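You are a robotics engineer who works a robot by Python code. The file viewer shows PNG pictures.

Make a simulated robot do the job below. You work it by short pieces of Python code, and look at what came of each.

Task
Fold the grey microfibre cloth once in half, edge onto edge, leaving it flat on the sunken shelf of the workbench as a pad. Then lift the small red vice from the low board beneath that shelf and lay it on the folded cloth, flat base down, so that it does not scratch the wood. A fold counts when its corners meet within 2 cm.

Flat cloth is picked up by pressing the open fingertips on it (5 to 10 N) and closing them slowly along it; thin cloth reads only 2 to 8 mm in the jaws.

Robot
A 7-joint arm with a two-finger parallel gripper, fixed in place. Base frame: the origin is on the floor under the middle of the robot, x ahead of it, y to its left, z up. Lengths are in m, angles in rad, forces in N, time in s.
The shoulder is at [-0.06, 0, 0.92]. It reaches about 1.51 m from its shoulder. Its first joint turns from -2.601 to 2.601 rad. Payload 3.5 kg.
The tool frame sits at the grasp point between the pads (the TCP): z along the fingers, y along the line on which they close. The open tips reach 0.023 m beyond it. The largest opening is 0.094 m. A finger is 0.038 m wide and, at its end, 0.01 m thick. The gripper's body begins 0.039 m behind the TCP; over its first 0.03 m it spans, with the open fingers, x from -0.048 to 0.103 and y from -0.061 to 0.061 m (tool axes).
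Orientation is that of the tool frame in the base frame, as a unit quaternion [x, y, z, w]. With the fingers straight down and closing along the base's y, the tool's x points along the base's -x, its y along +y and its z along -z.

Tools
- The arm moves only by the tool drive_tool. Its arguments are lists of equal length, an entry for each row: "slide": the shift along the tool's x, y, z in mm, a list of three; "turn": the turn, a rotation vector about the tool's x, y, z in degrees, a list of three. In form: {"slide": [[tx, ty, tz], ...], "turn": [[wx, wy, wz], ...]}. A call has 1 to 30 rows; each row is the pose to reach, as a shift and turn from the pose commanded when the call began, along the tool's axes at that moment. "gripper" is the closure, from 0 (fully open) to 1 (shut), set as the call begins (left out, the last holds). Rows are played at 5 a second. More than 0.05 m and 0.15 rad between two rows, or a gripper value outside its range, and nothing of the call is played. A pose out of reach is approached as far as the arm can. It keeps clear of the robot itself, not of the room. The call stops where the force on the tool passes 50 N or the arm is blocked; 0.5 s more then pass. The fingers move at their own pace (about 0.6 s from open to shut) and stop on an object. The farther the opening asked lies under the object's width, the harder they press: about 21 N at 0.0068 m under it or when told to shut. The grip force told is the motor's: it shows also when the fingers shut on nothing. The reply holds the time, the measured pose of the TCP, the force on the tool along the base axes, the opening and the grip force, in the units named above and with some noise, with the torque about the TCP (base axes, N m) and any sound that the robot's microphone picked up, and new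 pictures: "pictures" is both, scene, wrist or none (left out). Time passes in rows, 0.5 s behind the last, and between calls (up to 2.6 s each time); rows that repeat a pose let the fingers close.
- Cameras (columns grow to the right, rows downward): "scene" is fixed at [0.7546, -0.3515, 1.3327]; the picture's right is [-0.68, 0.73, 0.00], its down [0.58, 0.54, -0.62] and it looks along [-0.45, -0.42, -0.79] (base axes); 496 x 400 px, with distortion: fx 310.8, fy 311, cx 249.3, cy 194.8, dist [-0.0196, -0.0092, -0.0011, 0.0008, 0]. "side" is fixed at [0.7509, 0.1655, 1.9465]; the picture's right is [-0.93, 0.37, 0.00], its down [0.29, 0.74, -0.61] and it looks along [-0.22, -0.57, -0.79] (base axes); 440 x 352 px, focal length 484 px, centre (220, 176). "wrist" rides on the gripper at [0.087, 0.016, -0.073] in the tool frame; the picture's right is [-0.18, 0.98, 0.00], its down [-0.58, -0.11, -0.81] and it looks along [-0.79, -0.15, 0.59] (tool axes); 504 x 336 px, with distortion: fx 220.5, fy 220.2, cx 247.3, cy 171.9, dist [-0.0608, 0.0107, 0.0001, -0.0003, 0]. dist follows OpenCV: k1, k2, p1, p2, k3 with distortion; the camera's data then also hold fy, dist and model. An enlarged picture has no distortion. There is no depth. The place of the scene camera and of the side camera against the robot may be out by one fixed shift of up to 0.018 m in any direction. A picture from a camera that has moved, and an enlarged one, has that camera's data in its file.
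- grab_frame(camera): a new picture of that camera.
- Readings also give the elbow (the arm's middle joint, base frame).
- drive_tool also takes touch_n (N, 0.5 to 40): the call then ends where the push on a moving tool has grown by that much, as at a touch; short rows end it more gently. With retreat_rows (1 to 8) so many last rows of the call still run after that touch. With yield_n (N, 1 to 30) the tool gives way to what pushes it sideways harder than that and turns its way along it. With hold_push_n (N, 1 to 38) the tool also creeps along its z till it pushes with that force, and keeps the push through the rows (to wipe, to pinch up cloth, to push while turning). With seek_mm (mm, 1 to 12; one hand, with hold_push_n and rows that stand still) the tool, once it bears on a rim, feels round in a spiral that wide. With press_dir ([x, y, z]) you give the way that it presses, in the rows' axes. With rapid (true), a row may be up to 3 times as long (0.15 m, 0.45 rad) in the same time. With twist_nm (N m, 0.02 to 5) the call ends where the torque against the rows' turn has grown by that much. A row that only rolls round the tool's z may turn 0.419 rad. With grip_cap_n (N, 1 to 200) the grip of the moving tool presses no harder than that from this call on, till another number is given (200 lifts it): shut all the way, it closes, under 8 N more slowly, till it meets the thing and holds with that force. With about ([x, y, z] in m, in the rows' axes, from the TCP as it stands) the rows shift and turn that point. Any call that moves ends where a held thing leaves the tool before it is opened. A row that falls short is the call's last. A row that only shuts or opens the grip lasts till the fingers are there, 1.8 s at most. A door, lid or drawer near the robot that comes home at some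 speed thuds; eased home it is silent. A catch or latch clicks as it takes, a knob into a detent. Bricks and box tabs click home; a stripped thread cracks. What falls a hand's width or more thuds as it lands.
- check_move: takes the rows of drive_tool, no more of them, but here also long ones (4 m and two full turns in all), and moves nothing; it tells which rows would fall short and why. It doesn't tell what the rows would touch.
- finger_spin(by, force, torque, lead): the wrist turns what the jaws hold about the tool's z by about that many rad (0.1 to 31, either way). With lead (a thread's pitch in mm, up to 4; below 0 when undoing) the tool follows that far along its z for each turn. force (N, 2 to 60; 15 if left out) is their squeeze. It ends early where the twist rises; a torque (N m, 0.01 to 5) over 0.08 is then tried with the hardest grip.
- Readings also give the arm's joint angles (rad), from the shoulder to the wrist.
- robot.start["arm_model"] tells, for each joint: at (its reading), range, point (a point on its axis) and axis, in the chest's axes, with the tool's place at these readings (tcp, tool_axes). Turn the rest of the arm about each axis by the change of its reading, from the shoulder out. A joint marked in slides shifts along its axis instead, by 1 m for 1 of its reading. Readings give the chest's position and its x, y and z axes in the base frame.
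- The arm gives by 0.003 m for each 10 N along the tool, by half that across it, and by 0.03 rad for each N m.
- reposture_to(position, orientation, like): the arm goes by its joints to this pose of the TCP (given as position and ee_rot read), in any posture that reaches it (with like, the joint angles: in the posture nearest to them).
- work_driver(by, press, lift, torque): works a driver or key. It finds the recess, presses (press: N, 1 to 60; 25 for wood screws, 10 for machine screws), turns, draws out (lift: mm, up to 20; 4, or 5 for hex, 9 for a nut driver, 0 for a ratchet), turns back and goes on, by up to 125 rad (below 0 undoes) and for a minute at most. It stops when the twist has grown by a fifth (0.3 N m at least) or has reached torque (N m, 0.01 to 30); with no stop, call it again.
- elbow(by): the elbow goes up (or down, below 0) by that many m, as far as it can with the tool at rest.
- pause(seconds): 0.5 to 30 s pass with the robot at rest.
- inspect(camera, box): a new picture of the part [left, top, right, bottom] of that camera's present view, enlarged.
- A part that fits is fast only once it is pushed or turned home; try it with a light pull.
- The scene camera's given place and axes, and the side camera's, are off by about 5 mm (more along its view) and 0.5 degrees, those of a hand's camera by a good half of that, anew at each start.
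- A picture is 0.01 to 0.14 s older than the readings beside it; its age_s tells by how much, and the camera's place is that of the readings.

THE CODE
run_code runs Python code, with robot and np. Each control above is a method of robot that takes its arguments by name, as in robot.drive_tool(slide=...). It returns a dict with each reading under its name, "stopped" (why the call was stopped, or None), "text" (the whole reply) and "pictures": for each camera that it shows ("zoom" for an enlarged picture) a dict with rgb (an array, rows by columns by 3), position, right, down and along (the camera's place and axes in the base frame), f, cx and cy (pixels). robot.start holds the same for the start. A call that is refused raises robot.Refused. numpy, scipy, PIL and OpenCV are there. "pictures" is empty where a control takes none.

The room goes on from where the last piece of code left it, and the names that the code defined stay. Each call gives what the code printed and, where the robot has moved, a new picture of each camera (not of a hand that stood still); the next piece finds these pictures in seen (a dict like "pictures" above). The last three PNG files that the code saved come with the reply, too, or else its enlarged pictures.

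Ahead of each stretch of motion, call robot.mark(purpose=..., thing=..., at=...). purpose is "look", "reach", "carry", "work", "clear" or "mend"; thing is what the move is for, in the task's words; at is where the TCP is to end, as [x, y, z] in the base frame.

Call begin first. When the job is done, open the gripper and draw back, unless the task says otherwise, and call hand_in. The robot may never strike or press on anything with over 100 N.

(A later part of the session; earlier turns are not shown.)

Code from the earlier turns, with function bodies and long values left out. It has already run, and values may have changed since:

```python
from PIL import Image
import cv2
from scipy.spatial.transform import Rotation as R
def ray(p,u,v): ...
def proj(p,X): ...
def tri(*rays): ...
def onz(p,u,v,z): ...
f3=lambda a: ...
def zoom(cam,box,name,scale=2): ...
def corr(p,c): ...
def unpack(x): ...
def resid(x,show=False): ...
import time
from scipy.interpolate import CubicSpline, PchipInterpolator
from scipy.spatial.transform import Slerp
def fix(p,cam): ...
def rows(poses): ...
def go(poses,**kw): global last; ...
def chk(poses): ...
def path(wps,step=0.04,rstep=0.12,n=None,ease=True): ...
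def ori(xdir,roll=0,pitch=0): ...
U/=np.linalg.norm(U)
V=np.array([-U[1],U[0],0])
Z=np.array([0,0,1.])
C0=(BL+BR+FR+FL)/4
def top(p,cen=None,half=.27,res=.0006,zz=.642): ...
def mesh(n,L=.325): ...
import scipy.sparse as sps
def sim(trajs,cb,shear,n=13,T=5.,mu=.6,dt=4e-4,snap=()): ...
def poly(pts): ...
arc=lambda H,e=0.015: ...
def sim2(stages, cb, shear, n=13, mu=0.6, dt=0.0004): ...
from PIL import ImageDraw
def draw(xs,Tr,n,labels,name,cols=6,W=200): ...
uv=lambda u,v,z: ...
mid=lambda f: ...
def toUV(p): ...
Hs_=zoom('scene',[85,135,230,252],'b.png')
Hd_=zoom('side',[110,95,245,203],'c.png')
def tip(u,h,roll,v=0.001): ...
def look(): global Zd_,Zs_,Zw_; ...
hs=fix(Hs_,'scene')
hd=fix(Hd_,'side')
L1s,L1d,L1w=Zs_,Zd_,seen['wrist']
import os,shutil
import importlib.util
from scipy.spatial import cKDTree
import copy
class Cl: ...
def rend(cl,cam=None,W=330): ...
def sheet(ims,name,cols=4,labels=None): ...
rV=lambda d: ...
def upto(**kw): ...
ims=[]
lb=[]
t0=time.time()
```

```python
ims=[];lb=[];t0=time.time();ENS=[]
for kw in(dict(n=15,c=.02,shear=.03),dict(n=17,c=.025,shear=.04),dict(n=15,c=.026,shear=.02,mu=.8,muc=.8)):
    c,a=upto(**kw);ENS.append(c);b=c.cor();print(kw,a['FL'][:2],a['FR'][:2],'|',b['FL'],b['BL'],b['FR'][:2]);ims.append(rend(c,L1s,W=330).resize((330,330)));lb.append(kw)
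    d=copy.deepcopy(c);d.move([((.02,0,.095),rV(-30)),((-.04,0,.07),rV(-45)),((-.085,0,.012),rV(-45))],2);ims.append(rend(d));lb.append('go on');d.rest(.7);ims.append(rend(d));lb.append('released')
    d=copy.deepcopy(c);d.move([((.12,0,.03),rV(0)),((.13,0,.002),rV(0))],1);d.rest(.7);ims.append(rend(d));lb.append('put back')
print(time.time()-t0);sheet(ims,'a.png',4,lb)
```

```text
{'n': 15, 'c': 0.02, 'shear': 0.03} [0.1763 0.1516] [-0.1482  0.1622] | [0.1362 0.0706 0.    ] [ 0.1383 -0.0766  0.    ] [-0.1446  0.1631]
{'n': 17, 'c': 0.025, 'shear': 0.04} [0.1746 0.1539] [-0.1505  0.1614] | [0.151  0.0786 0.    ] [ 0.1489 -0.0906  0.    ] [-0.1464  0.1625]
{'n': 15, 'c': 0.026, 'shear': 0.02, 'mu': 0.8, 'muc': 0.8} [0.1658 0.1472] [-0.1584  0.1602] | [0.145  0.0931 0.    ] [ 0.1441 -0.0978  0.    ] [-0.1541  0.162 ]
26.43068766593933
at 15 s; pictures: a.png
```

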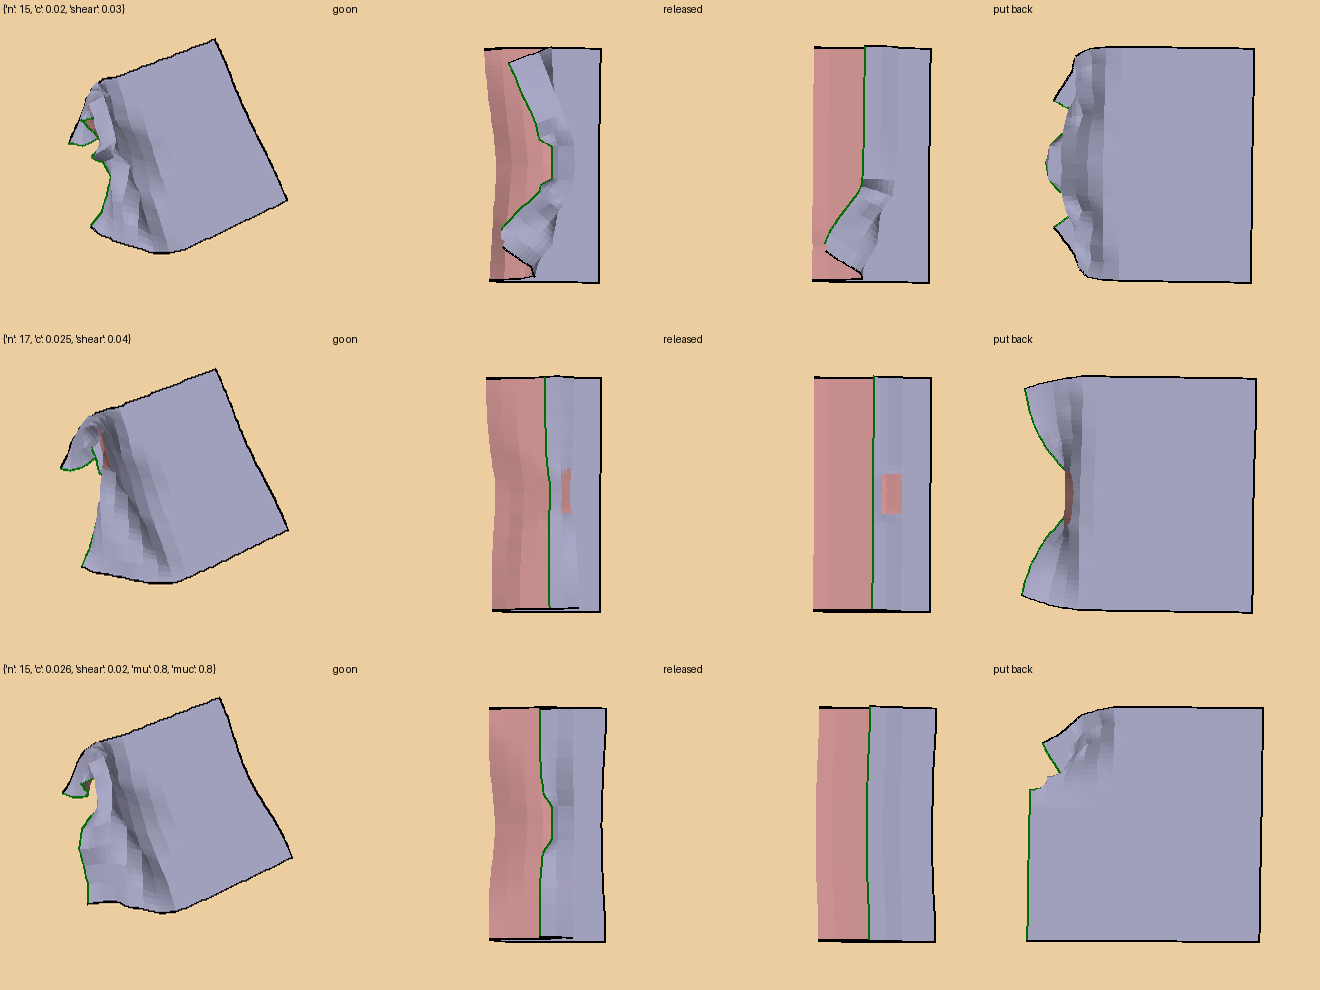

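```python
rZ=lambda d:R.from_rotvec([0,0,np.radians(d)])
def arcw(p0,p1,H,R1,k=6,e=.006):
    sl=Slerp([0,1],R.concatenate([R.identity(),R1]));o=[]
    for t in np.linspace(0,np.pi,k+1)[1:]:
        f=(1-np.cos(t))/2;p=np.array(p0)+(np.array(p1)-p0)*f;p[2]=H*np.sin(t)+p1[2]*f;o.append((p,sl(f)))
    return o
ims=[];lb=[];t0=time.time()
for kw,H in((dict(n=15,c=.02,shear=.03),.06),(dict(n=15,c=.02,shear=.03),.12),(dict(n=15,c=.026,shear=.02,mu=.8,muc=.8),.08)):
    c=Cl(**kw);c.pinch((.1625-.028,.1625-.028),(1,-1),.05)
    Rr=R.from_rotvec(np.radians(90)*np.cross(Z,[-1,0,0]))
    c.move(arcw(c.p,np.array([-.135,.135,.02]),H,Rr),2.5);c.rest(.6);ims.append(rend(c));lb.append((kw,H))
    b=c.cor();print(b)
    c.pinch((.1625-.028,-.1625+.028),(1,1),.05)
    tg=c.cor()['BR']+[.028,.028,.02];t_=tg-c.p;t_[2]=0;t_/=np.linalg.norm(t_)
    c.move(arcw(c.p,tg,H,R.from_rotvec(np.radians(90)*np.cross(Z,t_))),2.5);ims.append(rend(c));lb.append('held');c.rest(.6);ims.append(rend(c));lb.append('rel');print(c.cor())
print(time.time()-t0);sheet(ims,'a.png',3,lb)
```

```text
{'BR': array([-0.1601, -0.1623,  0.    ]), 'FR': array([-0.1672,  0.1625,  0.    ]), 'BL': array([ 0.0748, -0.0317,  0.    ]), 'FL': array([-0.1723,  0.1608,  0.003 ])}
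{'BR': array([-0.1615, -0.1625,  0.    ]), 'FR': array([-0.1658,  0.1624,  0.    ]), 'BL': array([-0.1154, -0.1694,  0.0022]), 'FL': array([-0.0798,  0.1291,  0.    ])}
{'BR': array([-0.1581, -0.1607,  0.    ]), 'FR': array([-0.1601,  0.1642,  0.    ]), 'BL': array([ 0.0937, -0.0007,  0.    ]), 'FL': array([-0.1265,  0.1792, -0.    ])}
{'BR': array([-0.1505, -0.1612,  0.    ]), 'FR': array([-0.16  ,  0.1632,  0.    ]), 'BL': array([-0.0744, -0.1134,  0.0205]), 'FL': array([-0.0478,  0.13  ,  0.0034])}
{'BR': array([-0.1589, -0.162 ,  0.    ]), 'FR': array([-0.1605,  0.163 ,  0.    ]), 'BL': array([ 0.0828, -0.0243,  0.    ]), 'FL': array([-0.1615,  0.1785,  0.0163])}
{'BR': array([-0.1578, -0.1615,  0.    ]), 'FR': array([-0.1608,  0.1627,  0.    ]), 'BL': array([-0.0698, -0.1111,  0.0076]), 'FL': array([-0.1143,  0.1525,  0.0077])}
30.506407260894775
at 15 s; pictures: a.png
```

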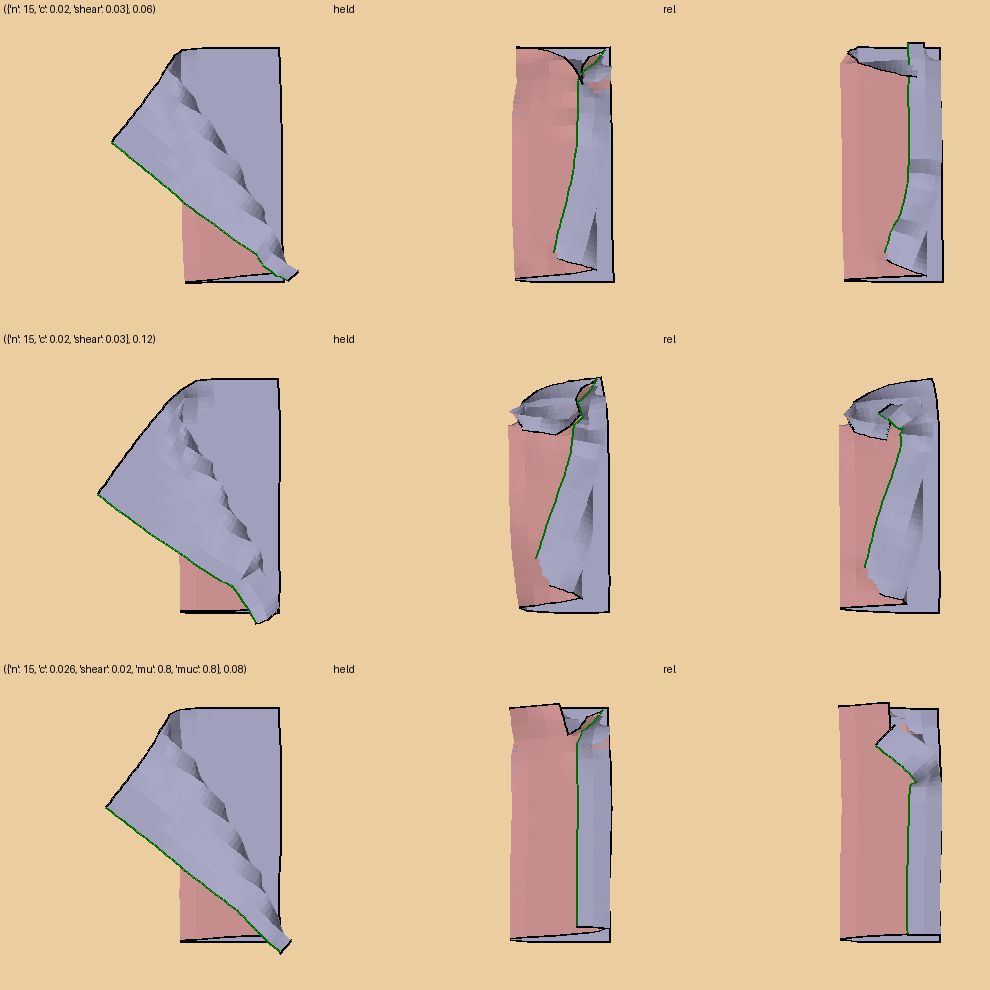

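```python
r=go(path([tip(.03,.095,-28),tip(-.02,.088,-40)],step=.013))
look()
```

```text
t: 17.2
position: [0.4397, -0.9, 0.7464]
ee_rot: [0.777, 0.53, 0.192, 0.281]
contact_force: [-0.6, 0.2, -0.1]
torque: [0.0, -0.02, 0.03]
gripper_width: 0.0088
gripper_force: 14.6
joint angles: [1.136, 1.529, 0.199, 0.208, 0.534, -1.054, 0.651]
elbow: [0.2959, -0.7694, 0.8854]
joints allow a turn about the tool's z of: [2.269, -3.665]
chest position: [-0.0596, -0.0019, 0.9184]
chest axes: [[1.0, 0.0, 0.0005], [0.0, 1.0, 0.0013], [-0.0005, -0.0013, 1.0]]
at 17 s; pictures: scene, wrist, side, a.png, b.png
```

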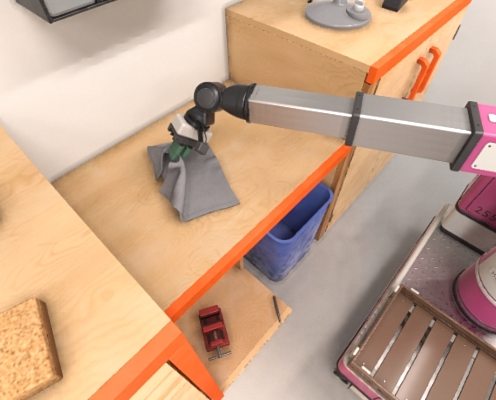

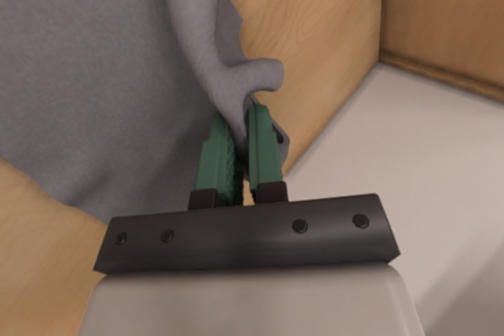

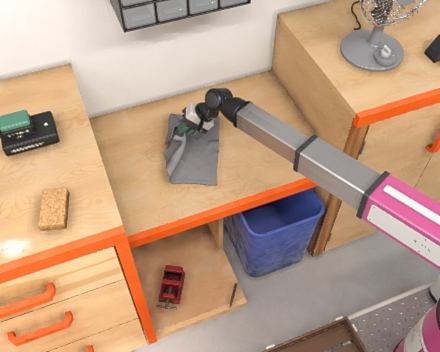

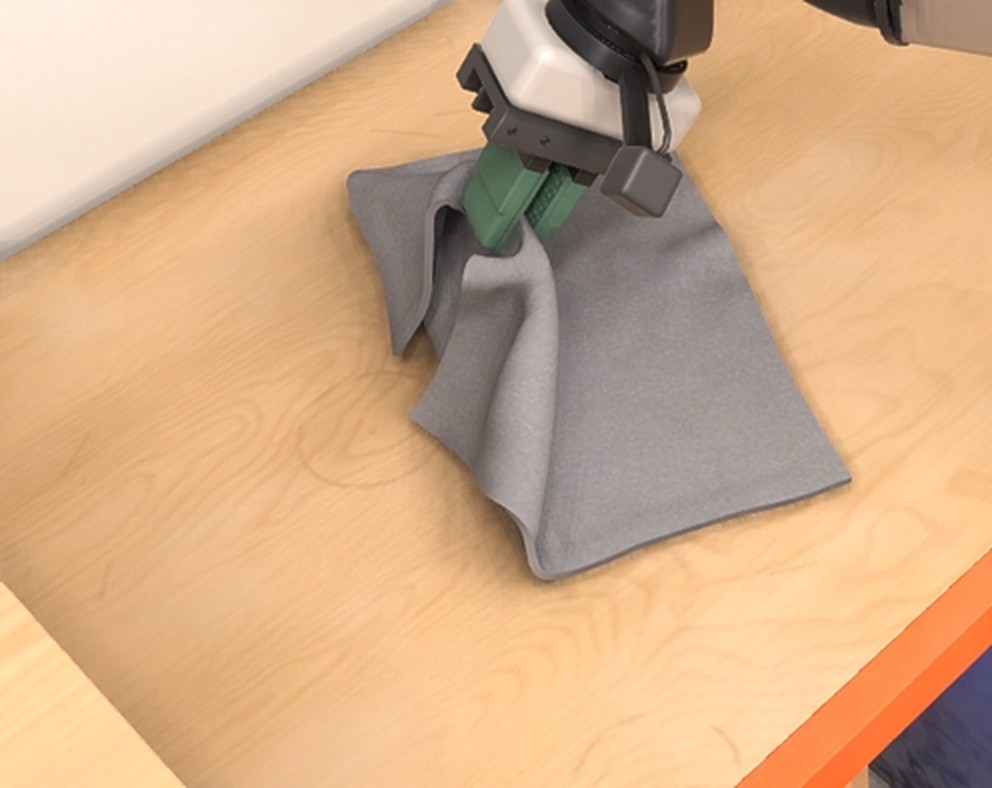

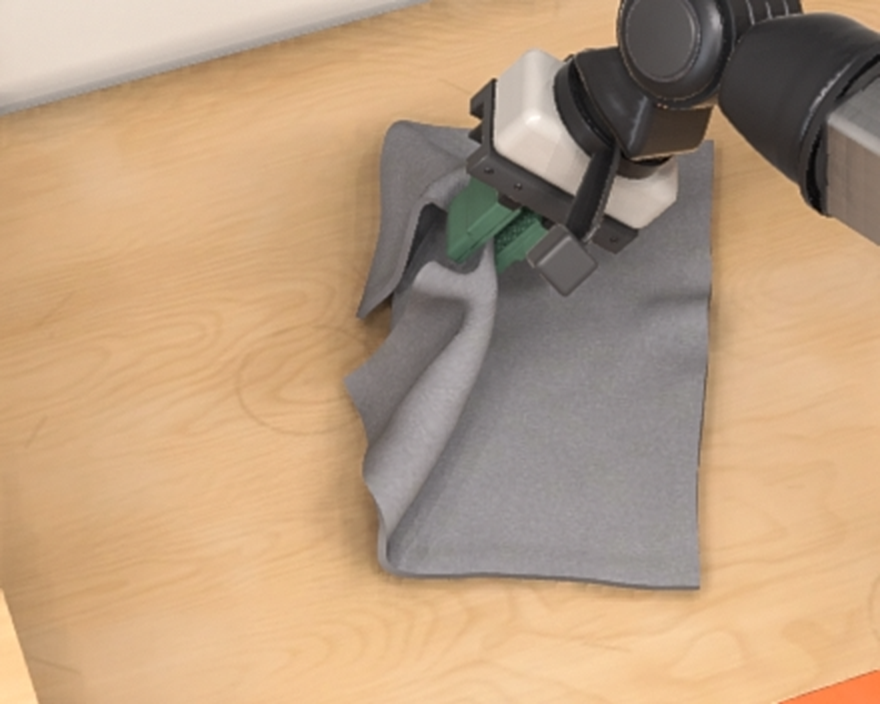

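```python
L2s,L2d,L2w=Zs_,Zd_,seen['wrist']
for a,b in(((412,416),(345,382)),((397,355),(360,317)),((545,578),(395,574)),((350,176),(392,123))):
    X,e=tri(ray(L2s,*a),ray(L2d,*b));print(toUV(X),e,toUV(onz(L2s,*a,.643)))
Wa=zoom('wrist',[120,0,400,215],'a.png');B_=zoom('scene',[135,130,235,226],'b.png');C_=zoom('side',[150,105,230,190],'c.png')
```

```text
[0.052  0.0239 0.6424] [7.58133673864711e-05, 7.581336738628162e-05] [0.052  0.0243 0.643 ]
[ 0.0479 -0.0292  0.6343] [0.0002747084344943877, 0.0002747084344945612] [ 0.0479 -0.0205  0.643 ]
[0.0201 0.1383 0.6238] [0.00032700138758259037, 0.00032700138758261015] [0.021  0.1514 0.643 ]
[ 0.0364 -0.1625  0.6497] [0.0005724615145241206, 0.0005724615145244598] [ 0.0359 -0.1696  0.643 ]
at 17 s; pictures: a.png, b.png, c.png
```

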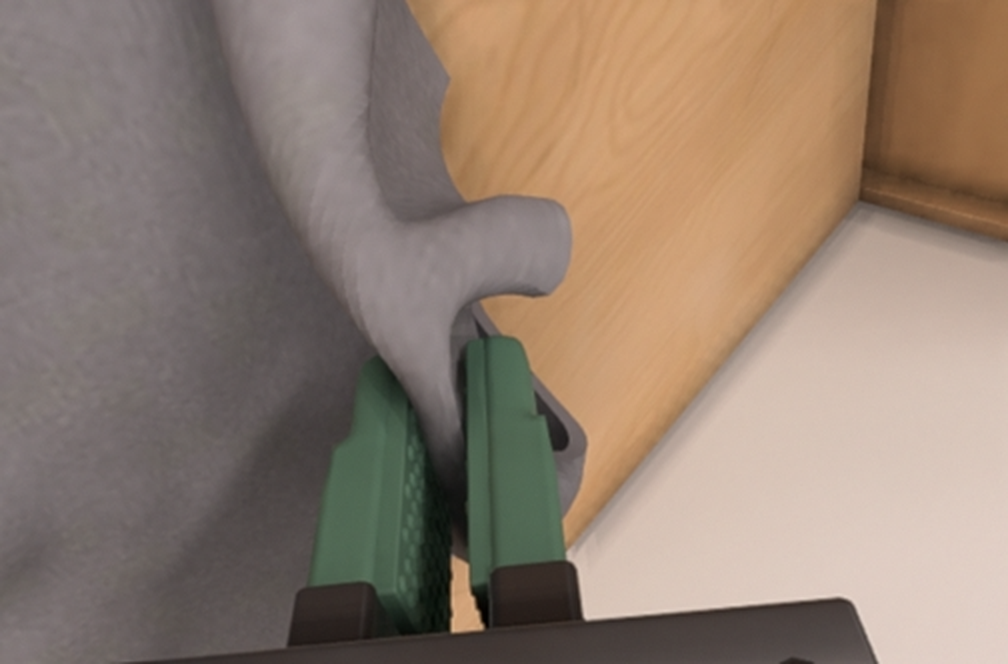

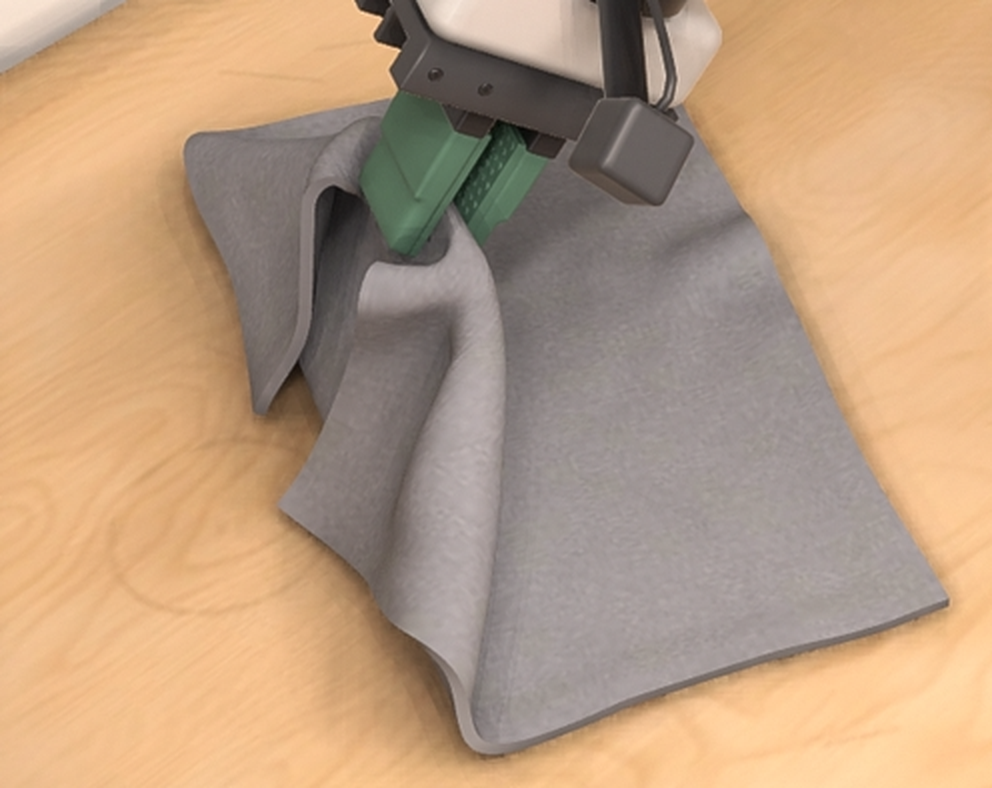

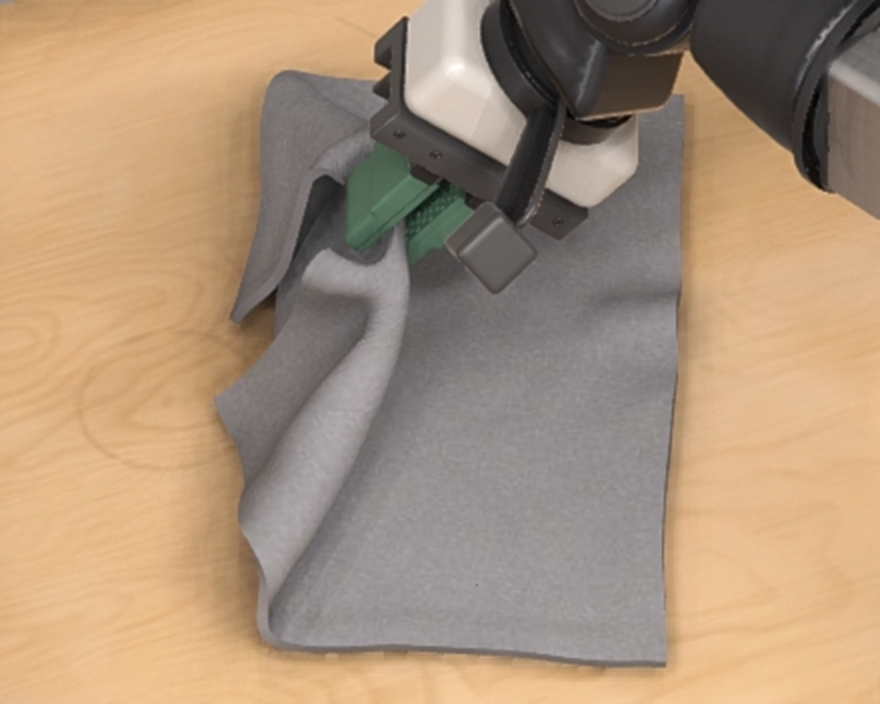

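```python
def cr(a,b): return np.stack([a[:,1]*b[:,2]-a[:,2]*b[:,1],a[:,2]*b[:,0]-a[:,0]*b[:,2],a[:,0]*b[:,1]-a[:,1]*b[:,0]],1)
dot=lambda a,b:np.einsum('ij,ij->i',a,b)
class Cl2(Cl):
    def __init__(s,n=13,c=.02,kt=.1,kc=.002,law=1.,**kw):
        Cl.__init__(s,n=n,c=c,**kw);N=s.N;I=np.arange(N).reshape(n,n);pr=lambda a,b:np.stack([a.ravel(),b.ravel()],1)
        E1=np.r_[pr(I[:-1],I[1:]),pr(I[:,:-1],I[:,1:])];E2=np.r_[pr(I[:-1,:-1],I[1:,1:]),pr(I[1:,:-1],I[:-1,1:])];E=np.r_[E1,E2]
        inc=lambda E:sps.csr_matrix((np.r_[np.ones(len(E)),-np.ones(len(E))],(np.r_[np.arange(len(E)),np.arange(len(E))],np.r_[E[:,1],E[:,0]])),shape=(len(E),N))
        s.D=inc(E);s.DT=s.D.T.tocsr();s.L0=np.linalg.norm(s.D@s.X,axis=1);k0=s.m/s.dt**2*.25
        s.kt=np.r_[np.ones(len(E1)),np.full(len(E2),kt)]*k0;s.kc=np.r_[np.ones(len(E1)),np.full(len(E2),kc)]*k0
        tr=lambda a,b,c_:np.stack([a.ravel(),b.ravel(),c_.ravel()],1)
        T1=np.r_[tr(I[:-2],I[1:-1],I[2:]),tr(I[:,:-2],I[:,1:-1],I[:,2:])];T2=np.r_[tr(I[:-2,:-2],I[1:-1,1:-1],I[2:,2:]),tr(I[2:,:-2],I[1:-1,1:-1],I[:-2,2:])];T3=np.r_[T1,T2]
        s.A=inc(T3[:,:2]);s.B=inc(T3[:,1:]);s.AT=s.A.T.tocsr();s.BT=s.B.T.tocsr();s.kb=np.r_[np.full(len(T1),.67),np.full(len(T2),.33)]*2.94*c**3;s.law=law
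    def step(s,G=None):
        dt=s.dt;x=s.x;v=s.v
        if s.it%3==0:
            s.detect()
            a=s.A@x;b=s.B@x;la=np.sqrt(dot(a,a));lb=np.sqrt(dot(b,b));a/=la[:,None];b/=lb[:,None];co=np.clip(dot(a,b),-.9995,1-1e-9);th=np.arccos(co)
            g=s.kb*(s.law*th/np.sqrt(1-co*co)+(1-s.law))
            s.fb=s.AT@((b-co[:,None]*a)*(g/la)[:,None])+s.BT@((a-co[:,None]*b)*(g/lb)[:,None])
        s.it+=1
        d=s.D@x;l=np.sqrt(dot(d,d));e=l-s.L0;f=-(s.DT@(d*(np.where(e>0,s.kt,s.kc)*e/l)[:,None]))+s.fb
        v+=dt*f/s.m;v[:,2]-=9.81*dt;v*=1-dt*s.damp
        if G is not None: v+=s.Wi@((G-s.W@x)*.2/dt-(s.W@v)*.5)
        if s.C is not None:
            g=dot(s.C@x,s.cn)-s.th;vr=s.C@v;vn=dot(vr,s.cn)
            j=np.maximum(-np.where(g<0,g*.15,g)/dt-vn,0)*s.cw*.9;vt=vr-vn[:,None]*s.cn;sp=np.sqrt(dot(vt,vt))+1e-12
            v+=s.CT@(j[:,None]*s.cn-vt*(np.minimum(s.muc*j,sp*s.cw*.9)/sp)[:,None])
        pen=np.maximum(-(x[:,2]/dt+v[:,2]),0);v[:,2]+=pen
        sp=np.hypot(v[:,0],v[:,1])+1e-12;v[:,:2]*=np.maximum(1-s.mu*pen/sp,0)[:,None]
        x+=dt*v
def upto2(**kw):
    c=Cl2(**kw);c.pinch((.125,.003),(1,0),.062);c.move([(c.p+[-.003,0,0],R.identity())],.1);o=[c.cor()['FL'][:2].copy(),c.cor()['FR'][:1].copy()]
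    c.move([((.11,0,.03),rV(-3)),((.08,0,.075),rV(-15))],1.4,.4);o+=[c.cor()['FL'].copy()];i1=rend(c,L1s,W=300)
    c.move([((.03,0,.095),rV(-28)),((-.02,0,.088),rV(-40))],1.6,.4);o+=[c.cor()['FL'].copy(),c.cor()['BL'].copy()]
    return c,o,[i1,rend(c,L2s,W=300)]
ims=[];lb=[];t0=time.time()
for n_ in(12,15):
  for kt,kc in((.03,.002),(.3,.0005),(.03,.02)):
    for c_ in(.012,.019):
        c,o,im=upto2(n=n_,c=c_,kt=kt,kc=kc);print(n_,kt,kc,c_,*[np.round(q,3) for q in o]);ims+=im;lb+=[(n_,kt,kc,c_)]*2
print(time.time()-t0);sheet(ims,'a.png',4,lb)
```

```text
12 0.03 0.002 0.012 [0.178 0.148] [-0.146] [0.084 0.051 0.   ] [0.04  0.064 0.021] [ 0.049 -0.04   0.001]
12 0.03 0.002 0.019 [0.177 0.148] [-0.146] [ 0.151  0.048 -0.   ] [0.034 0.061 0.014] [ 0.053 -0.012  0.   ]
12 0.3 0.0005 0.012 [0.182 0.145] [-0.138] [0.042 0.123 0.024] [-0.061  0.077  0.007] [0.053 0.003 0.   ]
12 0.3 0.0005 0.019 [0.182 0.145] [-0.138] [0.108 0.074 0.008] [0.018 0.03  0.016] [ 0.049  0.006 -0.   ]
12 0.03 0.02 0.012 [0.175 0.15 ] [-0.142] [0.026 0.121 0.022] [-0.026  0.116  0.019] [ 0.01  -0.093  0.007]
12 0.03 0.02 0.019 [0.178 0.149] [-0.142] [0.125 0.093 0.017] [0.036 0.089 0.048] [-0.001 -0.107  0.011]
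15 0.03 0.002 0.012 [0.174 0.151] [-0.15] [0.138 0.06  0.   ] [0.043 0.029 0.   ] [ 0.043 -0.039  0.   ]
15 0.03 0.002 0.019 [0.175 0.145] [-0.148] [0.145 0.069 0.   ] [0.047 0.023 0.   ] [ 0.045 -0.037  0.   ]
15 0.3 0.0005 0.012 [0.186 0.142] [-0.138] [0.115 0.057 0.   ] [0.027 0.064 0.003] [ 0.039 -0.051  0.   ]
15 0.3 0.0005 0.019 [0.186 0.142] [-0.138] [0.144 0.062 0.   ] [0.043 0.046 0.   ] [ 0.033 -0.072 -0.   ]
15 0.03 0.02 0.012 [0.179 0.15 ] [-0.145] [0.126 0.068 0.   ] [0.025 0.096 0.011] [ 0.028 -0.089  0.002]
15 0.03 0.02 0.019 [0.18 0.15] [-0.145] [0.135 0.066 0.   ] [0.021 0.099 0.004] [ 0.011 -0.108  0.003]
55.71157479286194
at 17 s; pictures: a.png
```

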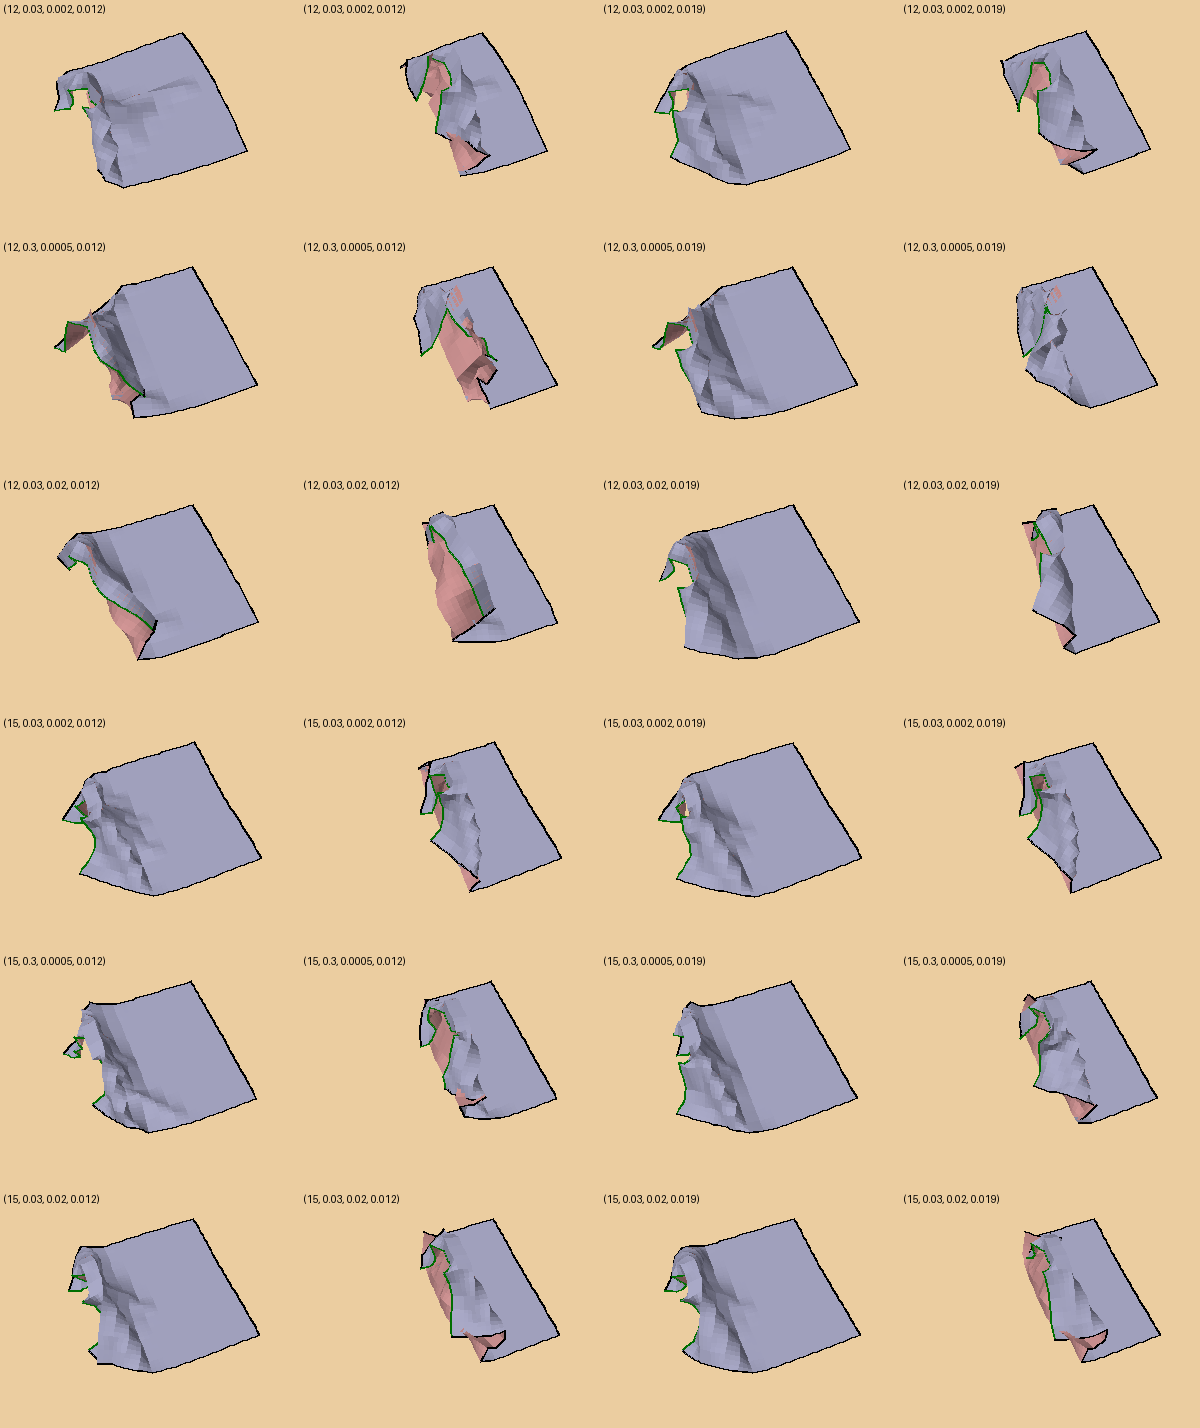

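```python
ims=[];lb=[];t0=time.time();ENS=[]
for kw in(dict(n=15,kt=.05,kc=.001,c=.025),dict(n=19,kt=.06,kc=.001,c=.019),dict(n=19,kt=.06,kc=.001,c=.025,dt=4e-4),dict(n=17,kt=.1,kc=.0003,c=.028,law=0.),dict(n=17,kt=.1,kc=.0003,c=.022,law=0.),dict(n=17,kt=.05,kc=.001,c=.022,mu=.4,muc=.7)):
    c,o,im=upto2(**kw);ENS.append(c);print(kw,*[np.round(q,3) for q in o]);ims+=im;lb+=[list(kw.values())]*2
print(time.time()-t0);sheet(ims,'a.png',4,lb)
```

```text
{'n': 15, 'kt': 0.05, 'kc': 0.001, 'c': 0.025} [0.178 0.149] [-0.147] [0.15  0.073 0.   ] [0.045 0.015 0.   ] [ 0.048 -0.046  0.   ]
{'n': 19, 'kt': 0.06, 'kc': 0.001, 'c': 0.019} [0.173 0.151] [-0.152] [0.148 0.072 0.   ] [0.046 0.028 0.   ] [ 0.05  -0.018  0.   ]
{'n': 19, 'kt': 0.06, 'kc': 0.001, 'c': 0.025, 'dt': 0.0004} [0.18  0.147] [-0.144] [0.151 0.071 0.   ] [0.03  0.012 0.   ] [ 0.032 -0.027  0.   ]
{'n': 17, 'kt': 0.1, 'kc': 0.0003, 'c': 0.028, 'law': 0.0} [0.18  0.148] [-0.145] [0.153 0.069 0.   ] [0.05  0.004 0.   ] [ 0.047 -0.004 -0.   ]
{'n': 17, 'kt': 0.1, 'kc': 0.0003, 'c': 0.022, 'law': 0.0} [0.18  0.147] [-0.144] [0.149 0.066 0.   ] [ 0.046  0.001 -0.   ] [ 0.047 -0.02   0.   ]
{'n': 17, 'kt': 0.05, 'kc': 0.001, 'c': 0.022, 'mu': 0.4, 'muc': 0.7} [0.179 0.148] [-0.146] [0.153 0.073 0.   ] [0.049 0.014 0.   ] [ 0.05  -0.024  0.   ]
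35.35150766372681
at 17 s; pictures: a.png
```

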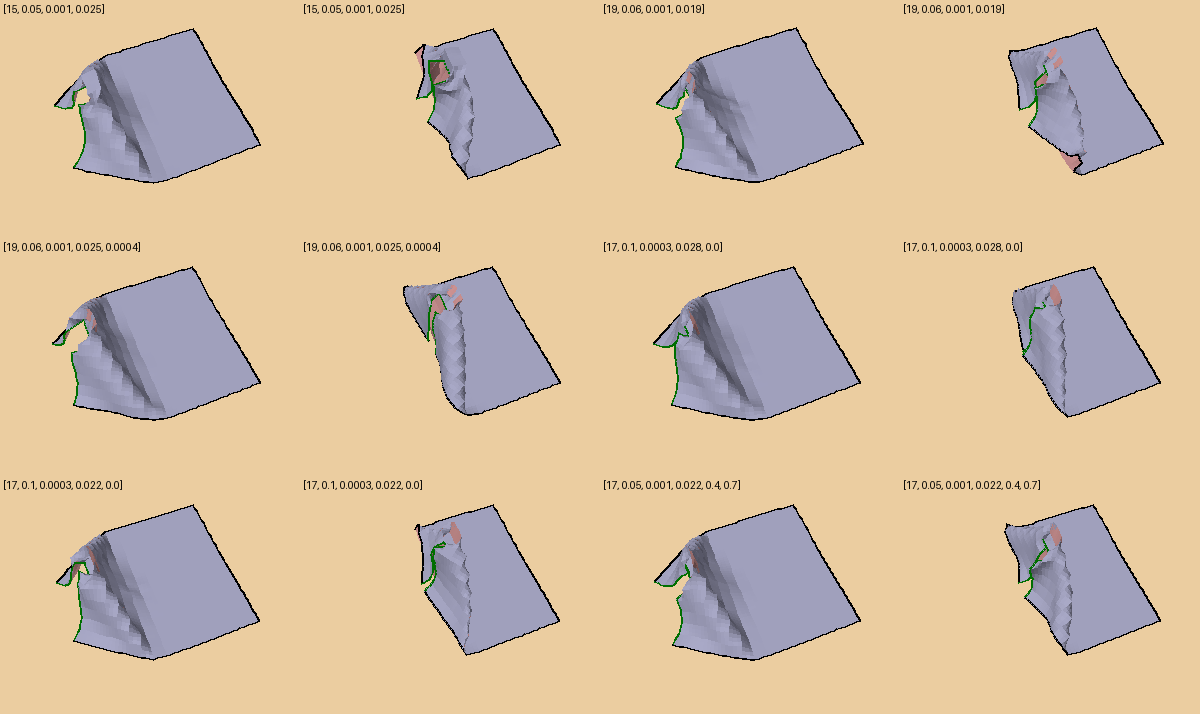

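```python
OPT={'finish':[((-.06,0,.055),rV(-45)),((-.085,0,.012),rV(-45))],
'short0':[((.03,0,.09),rV(-30)),((.06,0,.075),rV(-25)),((.03,0,.04),rV(-35)),((-.005,0,.012),rV(-45))],
'short5':[((.03,0,.093),rV(-28)),((.1,0,.07),rV(-15)),((.08,0,.035),rV(-30)),((.05,0,.012),rV(-45))],
'back':[((.03,0,.095),rV(-28)),((.08,0,.075),rV(-15)),((.12,0,.035),rV(0)),((.135,0,.004),rV(0))]}
ims=[];lb=[];t0=time.time();RES={}
for e in(1,4,5):
    for k,w in OPT.items():
        d=copy.deepcopy(ENS[e]);d.move(w,1.3 if k=='finish' else 2.2);d.rest(.7);RES[e,k]=d;ims.append(rend(d));lb.append((e,k));print(e,k,d.cor()['FL'],d.cor()['BL'],d.x[:,2].max())
print(time.time()-t0);sheet(ims,'a.png',4,lb)
```

```text
1 finish [0.0241 0.0507 0.0002] [ 0.0383 -0.028   0.    ] 0.02214070233830204
1 short0 [0.0571 0.0349 0.    ] [ 0.0593 -0.0277  0.    ] 0.03477846192636076
1 short5 [0.0692 0.0279 0.    ] [ 0.0578 -0.0198  0.    ] 0.04176332406770897
1 back [0.0617 0.0294 0.    ] [ 0.0511 -0.0192  0.    ] 0.03228275105387865
4 finish [0.0441 0.0053 0.    ] [ 0.0245 -0.0078  0.    ] 0.025755502433048433
4 short0 [ 0.0473  0.0005 -0.    ] [ 0.0761 -0.0325  0.    ] 0.03279515538690111
4 short5 [0.056  0.0014 0.    ] [ 0.0594 -0.0144  0.    ] 0.034450658490496416
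4 back [0.0484 0.0004 0.    ] [ 0.0529 -0.0166 -0.    ] 0.030212107289375848
5 finish [ 0.048   0.0168 -0.    ] [ 0.0499 -0.0406 -0.    ] 0.032111684346476224
5 short0 [0.0821 0.0247 0.    ] [ 0.0744 -0.0345  0.    ] 0.03198446283525017
5 short5 [0.0911 0.0233 0.    ] [ 0.0681 -0.0269  0.    ] 0.03727401322328646
5 back [0.0758 0.0214 0.    ] [ 0.0573 -0.0273 -0.    ] 0.03763460629059937
44.10419034957886
at 17 s; pictures: a.png
```

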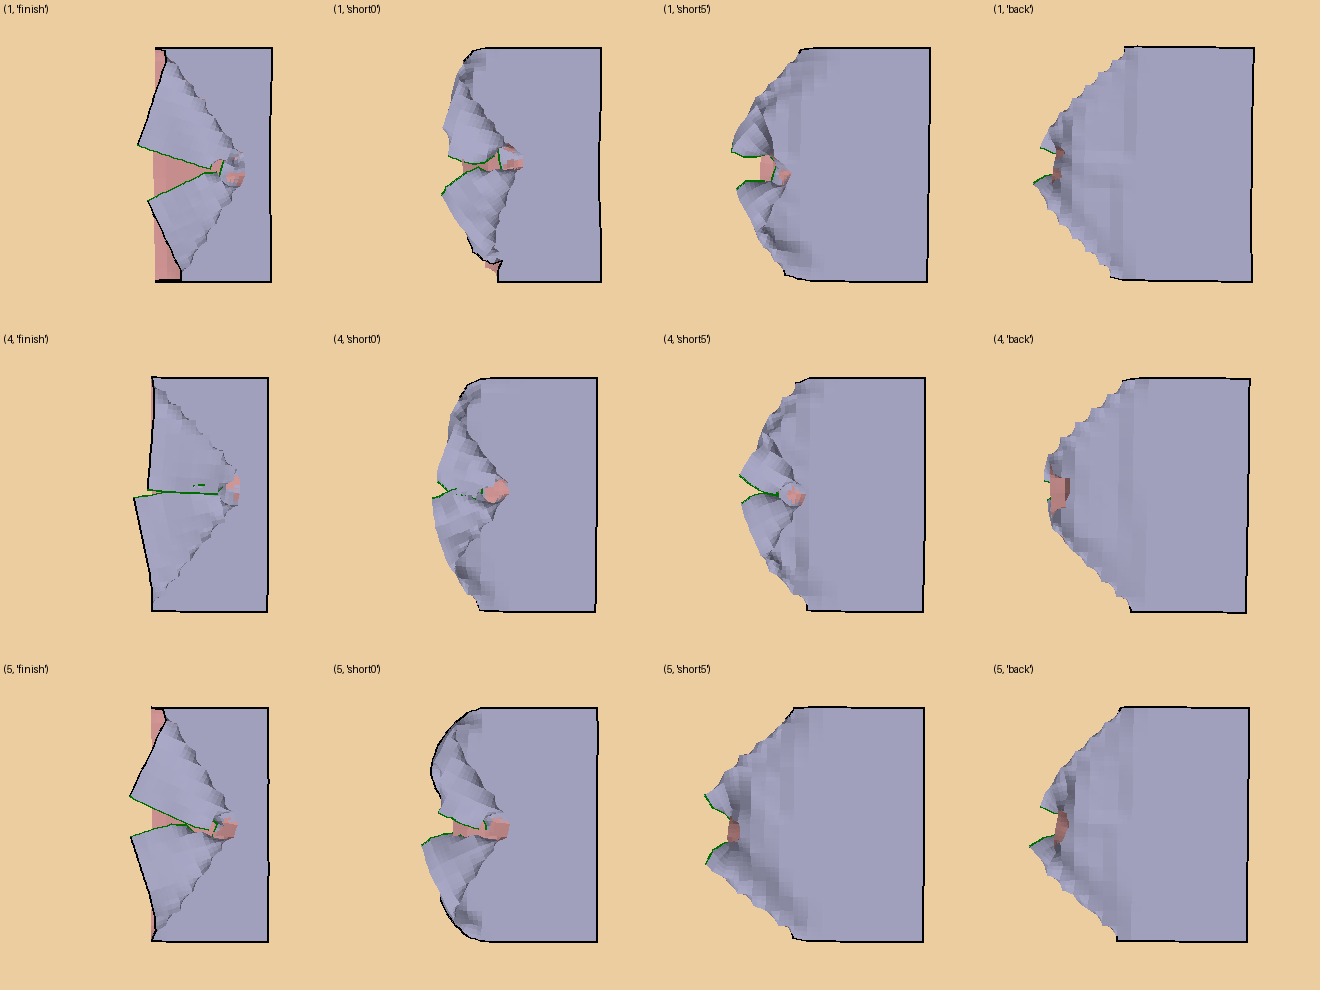

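```python
OPT={'arc':[((-.055,0,.058),rV(-45)),((-.08,0,.02),rV(-45))],
'low':[((-.02,0,.05),rV(-45)),((-.04,0,.025),rV(-45)),((-.08,0,.02),rV(-45))],
'lowshort':[((-.02,0,.05),rV(-45)),((-.035,0,.025),rV(-45)),((-.06,0,.02),rV(-45))],
'flat':[((-.035,0,.055),rV(-60)),((-.08,0,.03),rV(-70))]}
ims=[];lb=[];t0=time.time();RES={}
for e in(0,1,5):
    for k,w in OPT.items():
        d=copy.deepcopy(ENS[e]);d.move(w,1.3);d.rest(.6);RES[e,k]=d;ims.append(rend(d));lb.append((e,k));g=d.x.reshape(d.n,d.n,3);print(e,k,d.cor()['FL'],d.cor()['BL'],'fold',g[:int(d.n*.7),d.n//2,0].max().round(3))
print(time.time()-t0);sheet(ims,'a.png',4,lb)
```

```text
0 arc [ 0.0412  0.0175 -0.    ] [ 0.0083 -0.0959  0.0069] fold 0.02
0 low [0.0326 0.0111 0.    ] [-0.0789 -0.0865  0.0087] fold 0.017
0 lowshort [0.0519 0.02   0.    ] [ 0.0379 -0.0859  0.    ] fold 0.019
0 flat [0.0383 0.0337 0.    ] [-0.0088 -0.0977  0.    ] fold 0.019
1 arc [0.0259 0.0416 0.    ] [ 0.0412 -0.0253  0.    ] fold 0.015
1 low [0.0244 0.0363 0.    ] [ 0.0382 -0.028  -0.    ] fold 0.012
1 lowshort [ 0.0342  0.0428 -0.    ] [ 0.0566 -0.0215  0.    ] fold 0.014
1 flat [0.021  0.0455 0.0011] [ 0.0353 -0.0334  0.    ] fold 0.014
5 arc [0.046  0.0148 0.    ] [ 0.044  -0.0447  0.    ] fold 0.016
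5 low [ 0.0412  0.0185 -0.    ] [ 0.0419 -0.0419  0.    ] fold 0.012
5 lowshort [0.0587 0.0244 0.    ] [ 0.0521 -0.0436  0.    ] fold 0.021
5 flat [0.0195 0.0275 0.0011] [ 0.0384 -0.047   0.    ] fold 0.014
38.18293380737305
at 17 s; pictures: a.png
```

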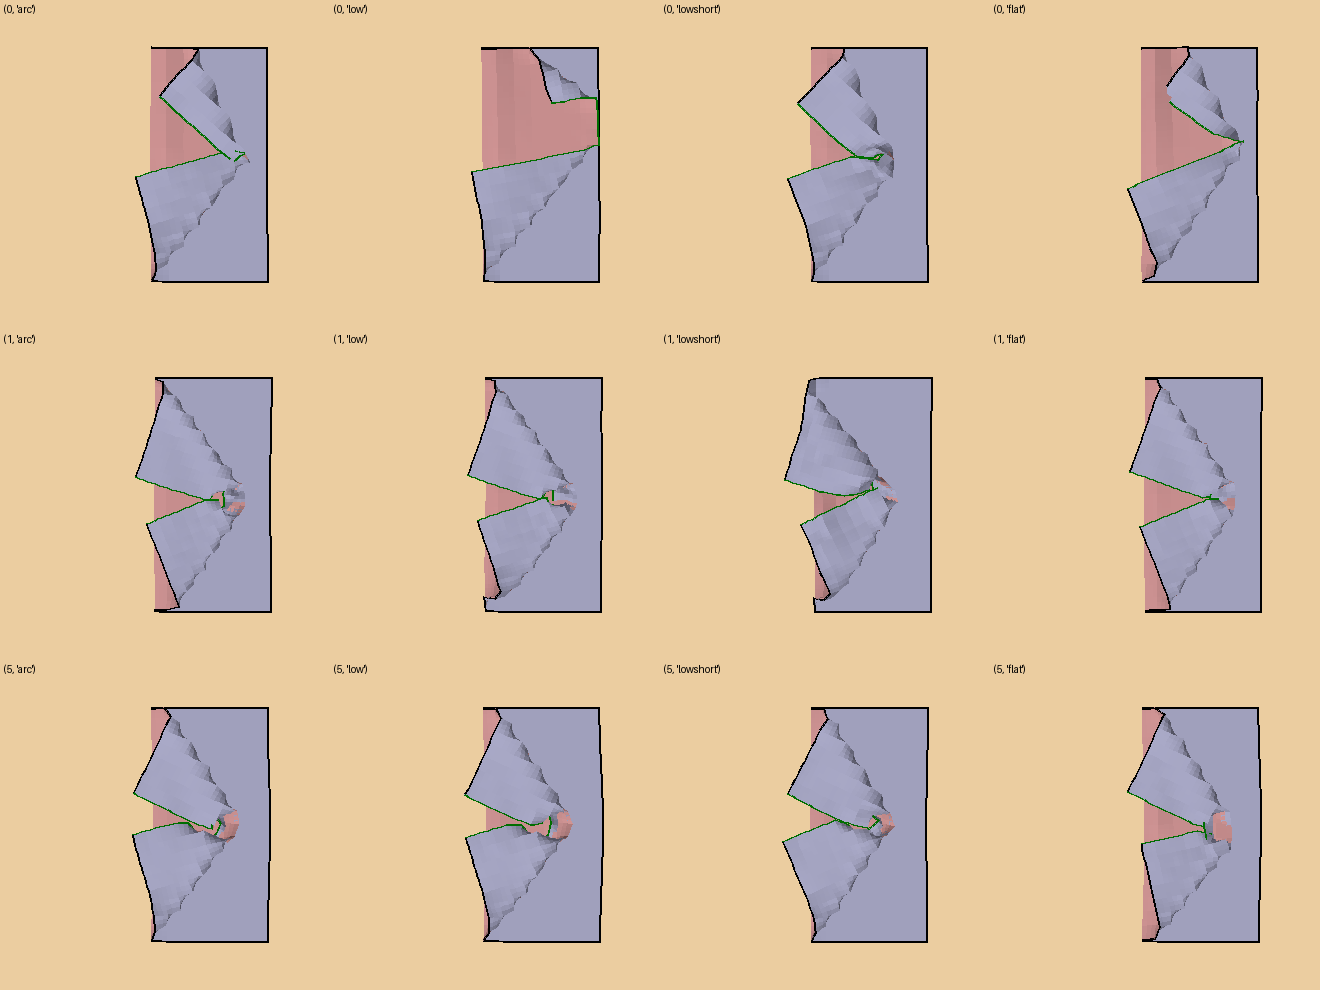

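```python
robot.mark(purpose='work',thing='grey microfibre cloth',at=list(map(float,tip(-.06,.022,-45)[0])))
r=go(path([tip(-.03,.055,-44),tip(-.043,.032,-45),tip(-.06,.022,-45)],step=.013))
def look2():
    global Zs_,Zd_,Zw_
    Zs_=fix(zoom('scene',[125,120,255,225],'a.png'),'scene');Zd_=fix(zoom('side',[138,105,243,190],'b.png'),'side')
look2()
```

```text
t: 19.5
position: [0.4025, -0.8862, 0.678]
ee_rot: [0.763, 0.52, 0.216, 0.317]
contact_force: [-0.3, -0.5, 0.1]
torque: [-0.03, -0.01, 0.03]
gripper_width: 0.0074
gripper_force: 15.2
joint angles: [1.178, 1.442, 0.183, 0.194, 0.677, -0.953, 0.503]
elbow: [0.2501, -0.7454, 0.8165]
joints allow a turn about the tool's z of: [2.443, -3.491]
chest position: [-0.0596, -0.0018, 0.9184]
chest axes: [[1.0, 0.0, 0.0005], [0.0, 1.0, 0.0012], [-0.0005, -0.0012, 1.0]]
at 20 s; pictures: scene, wrist, side, a.png, b.png
```

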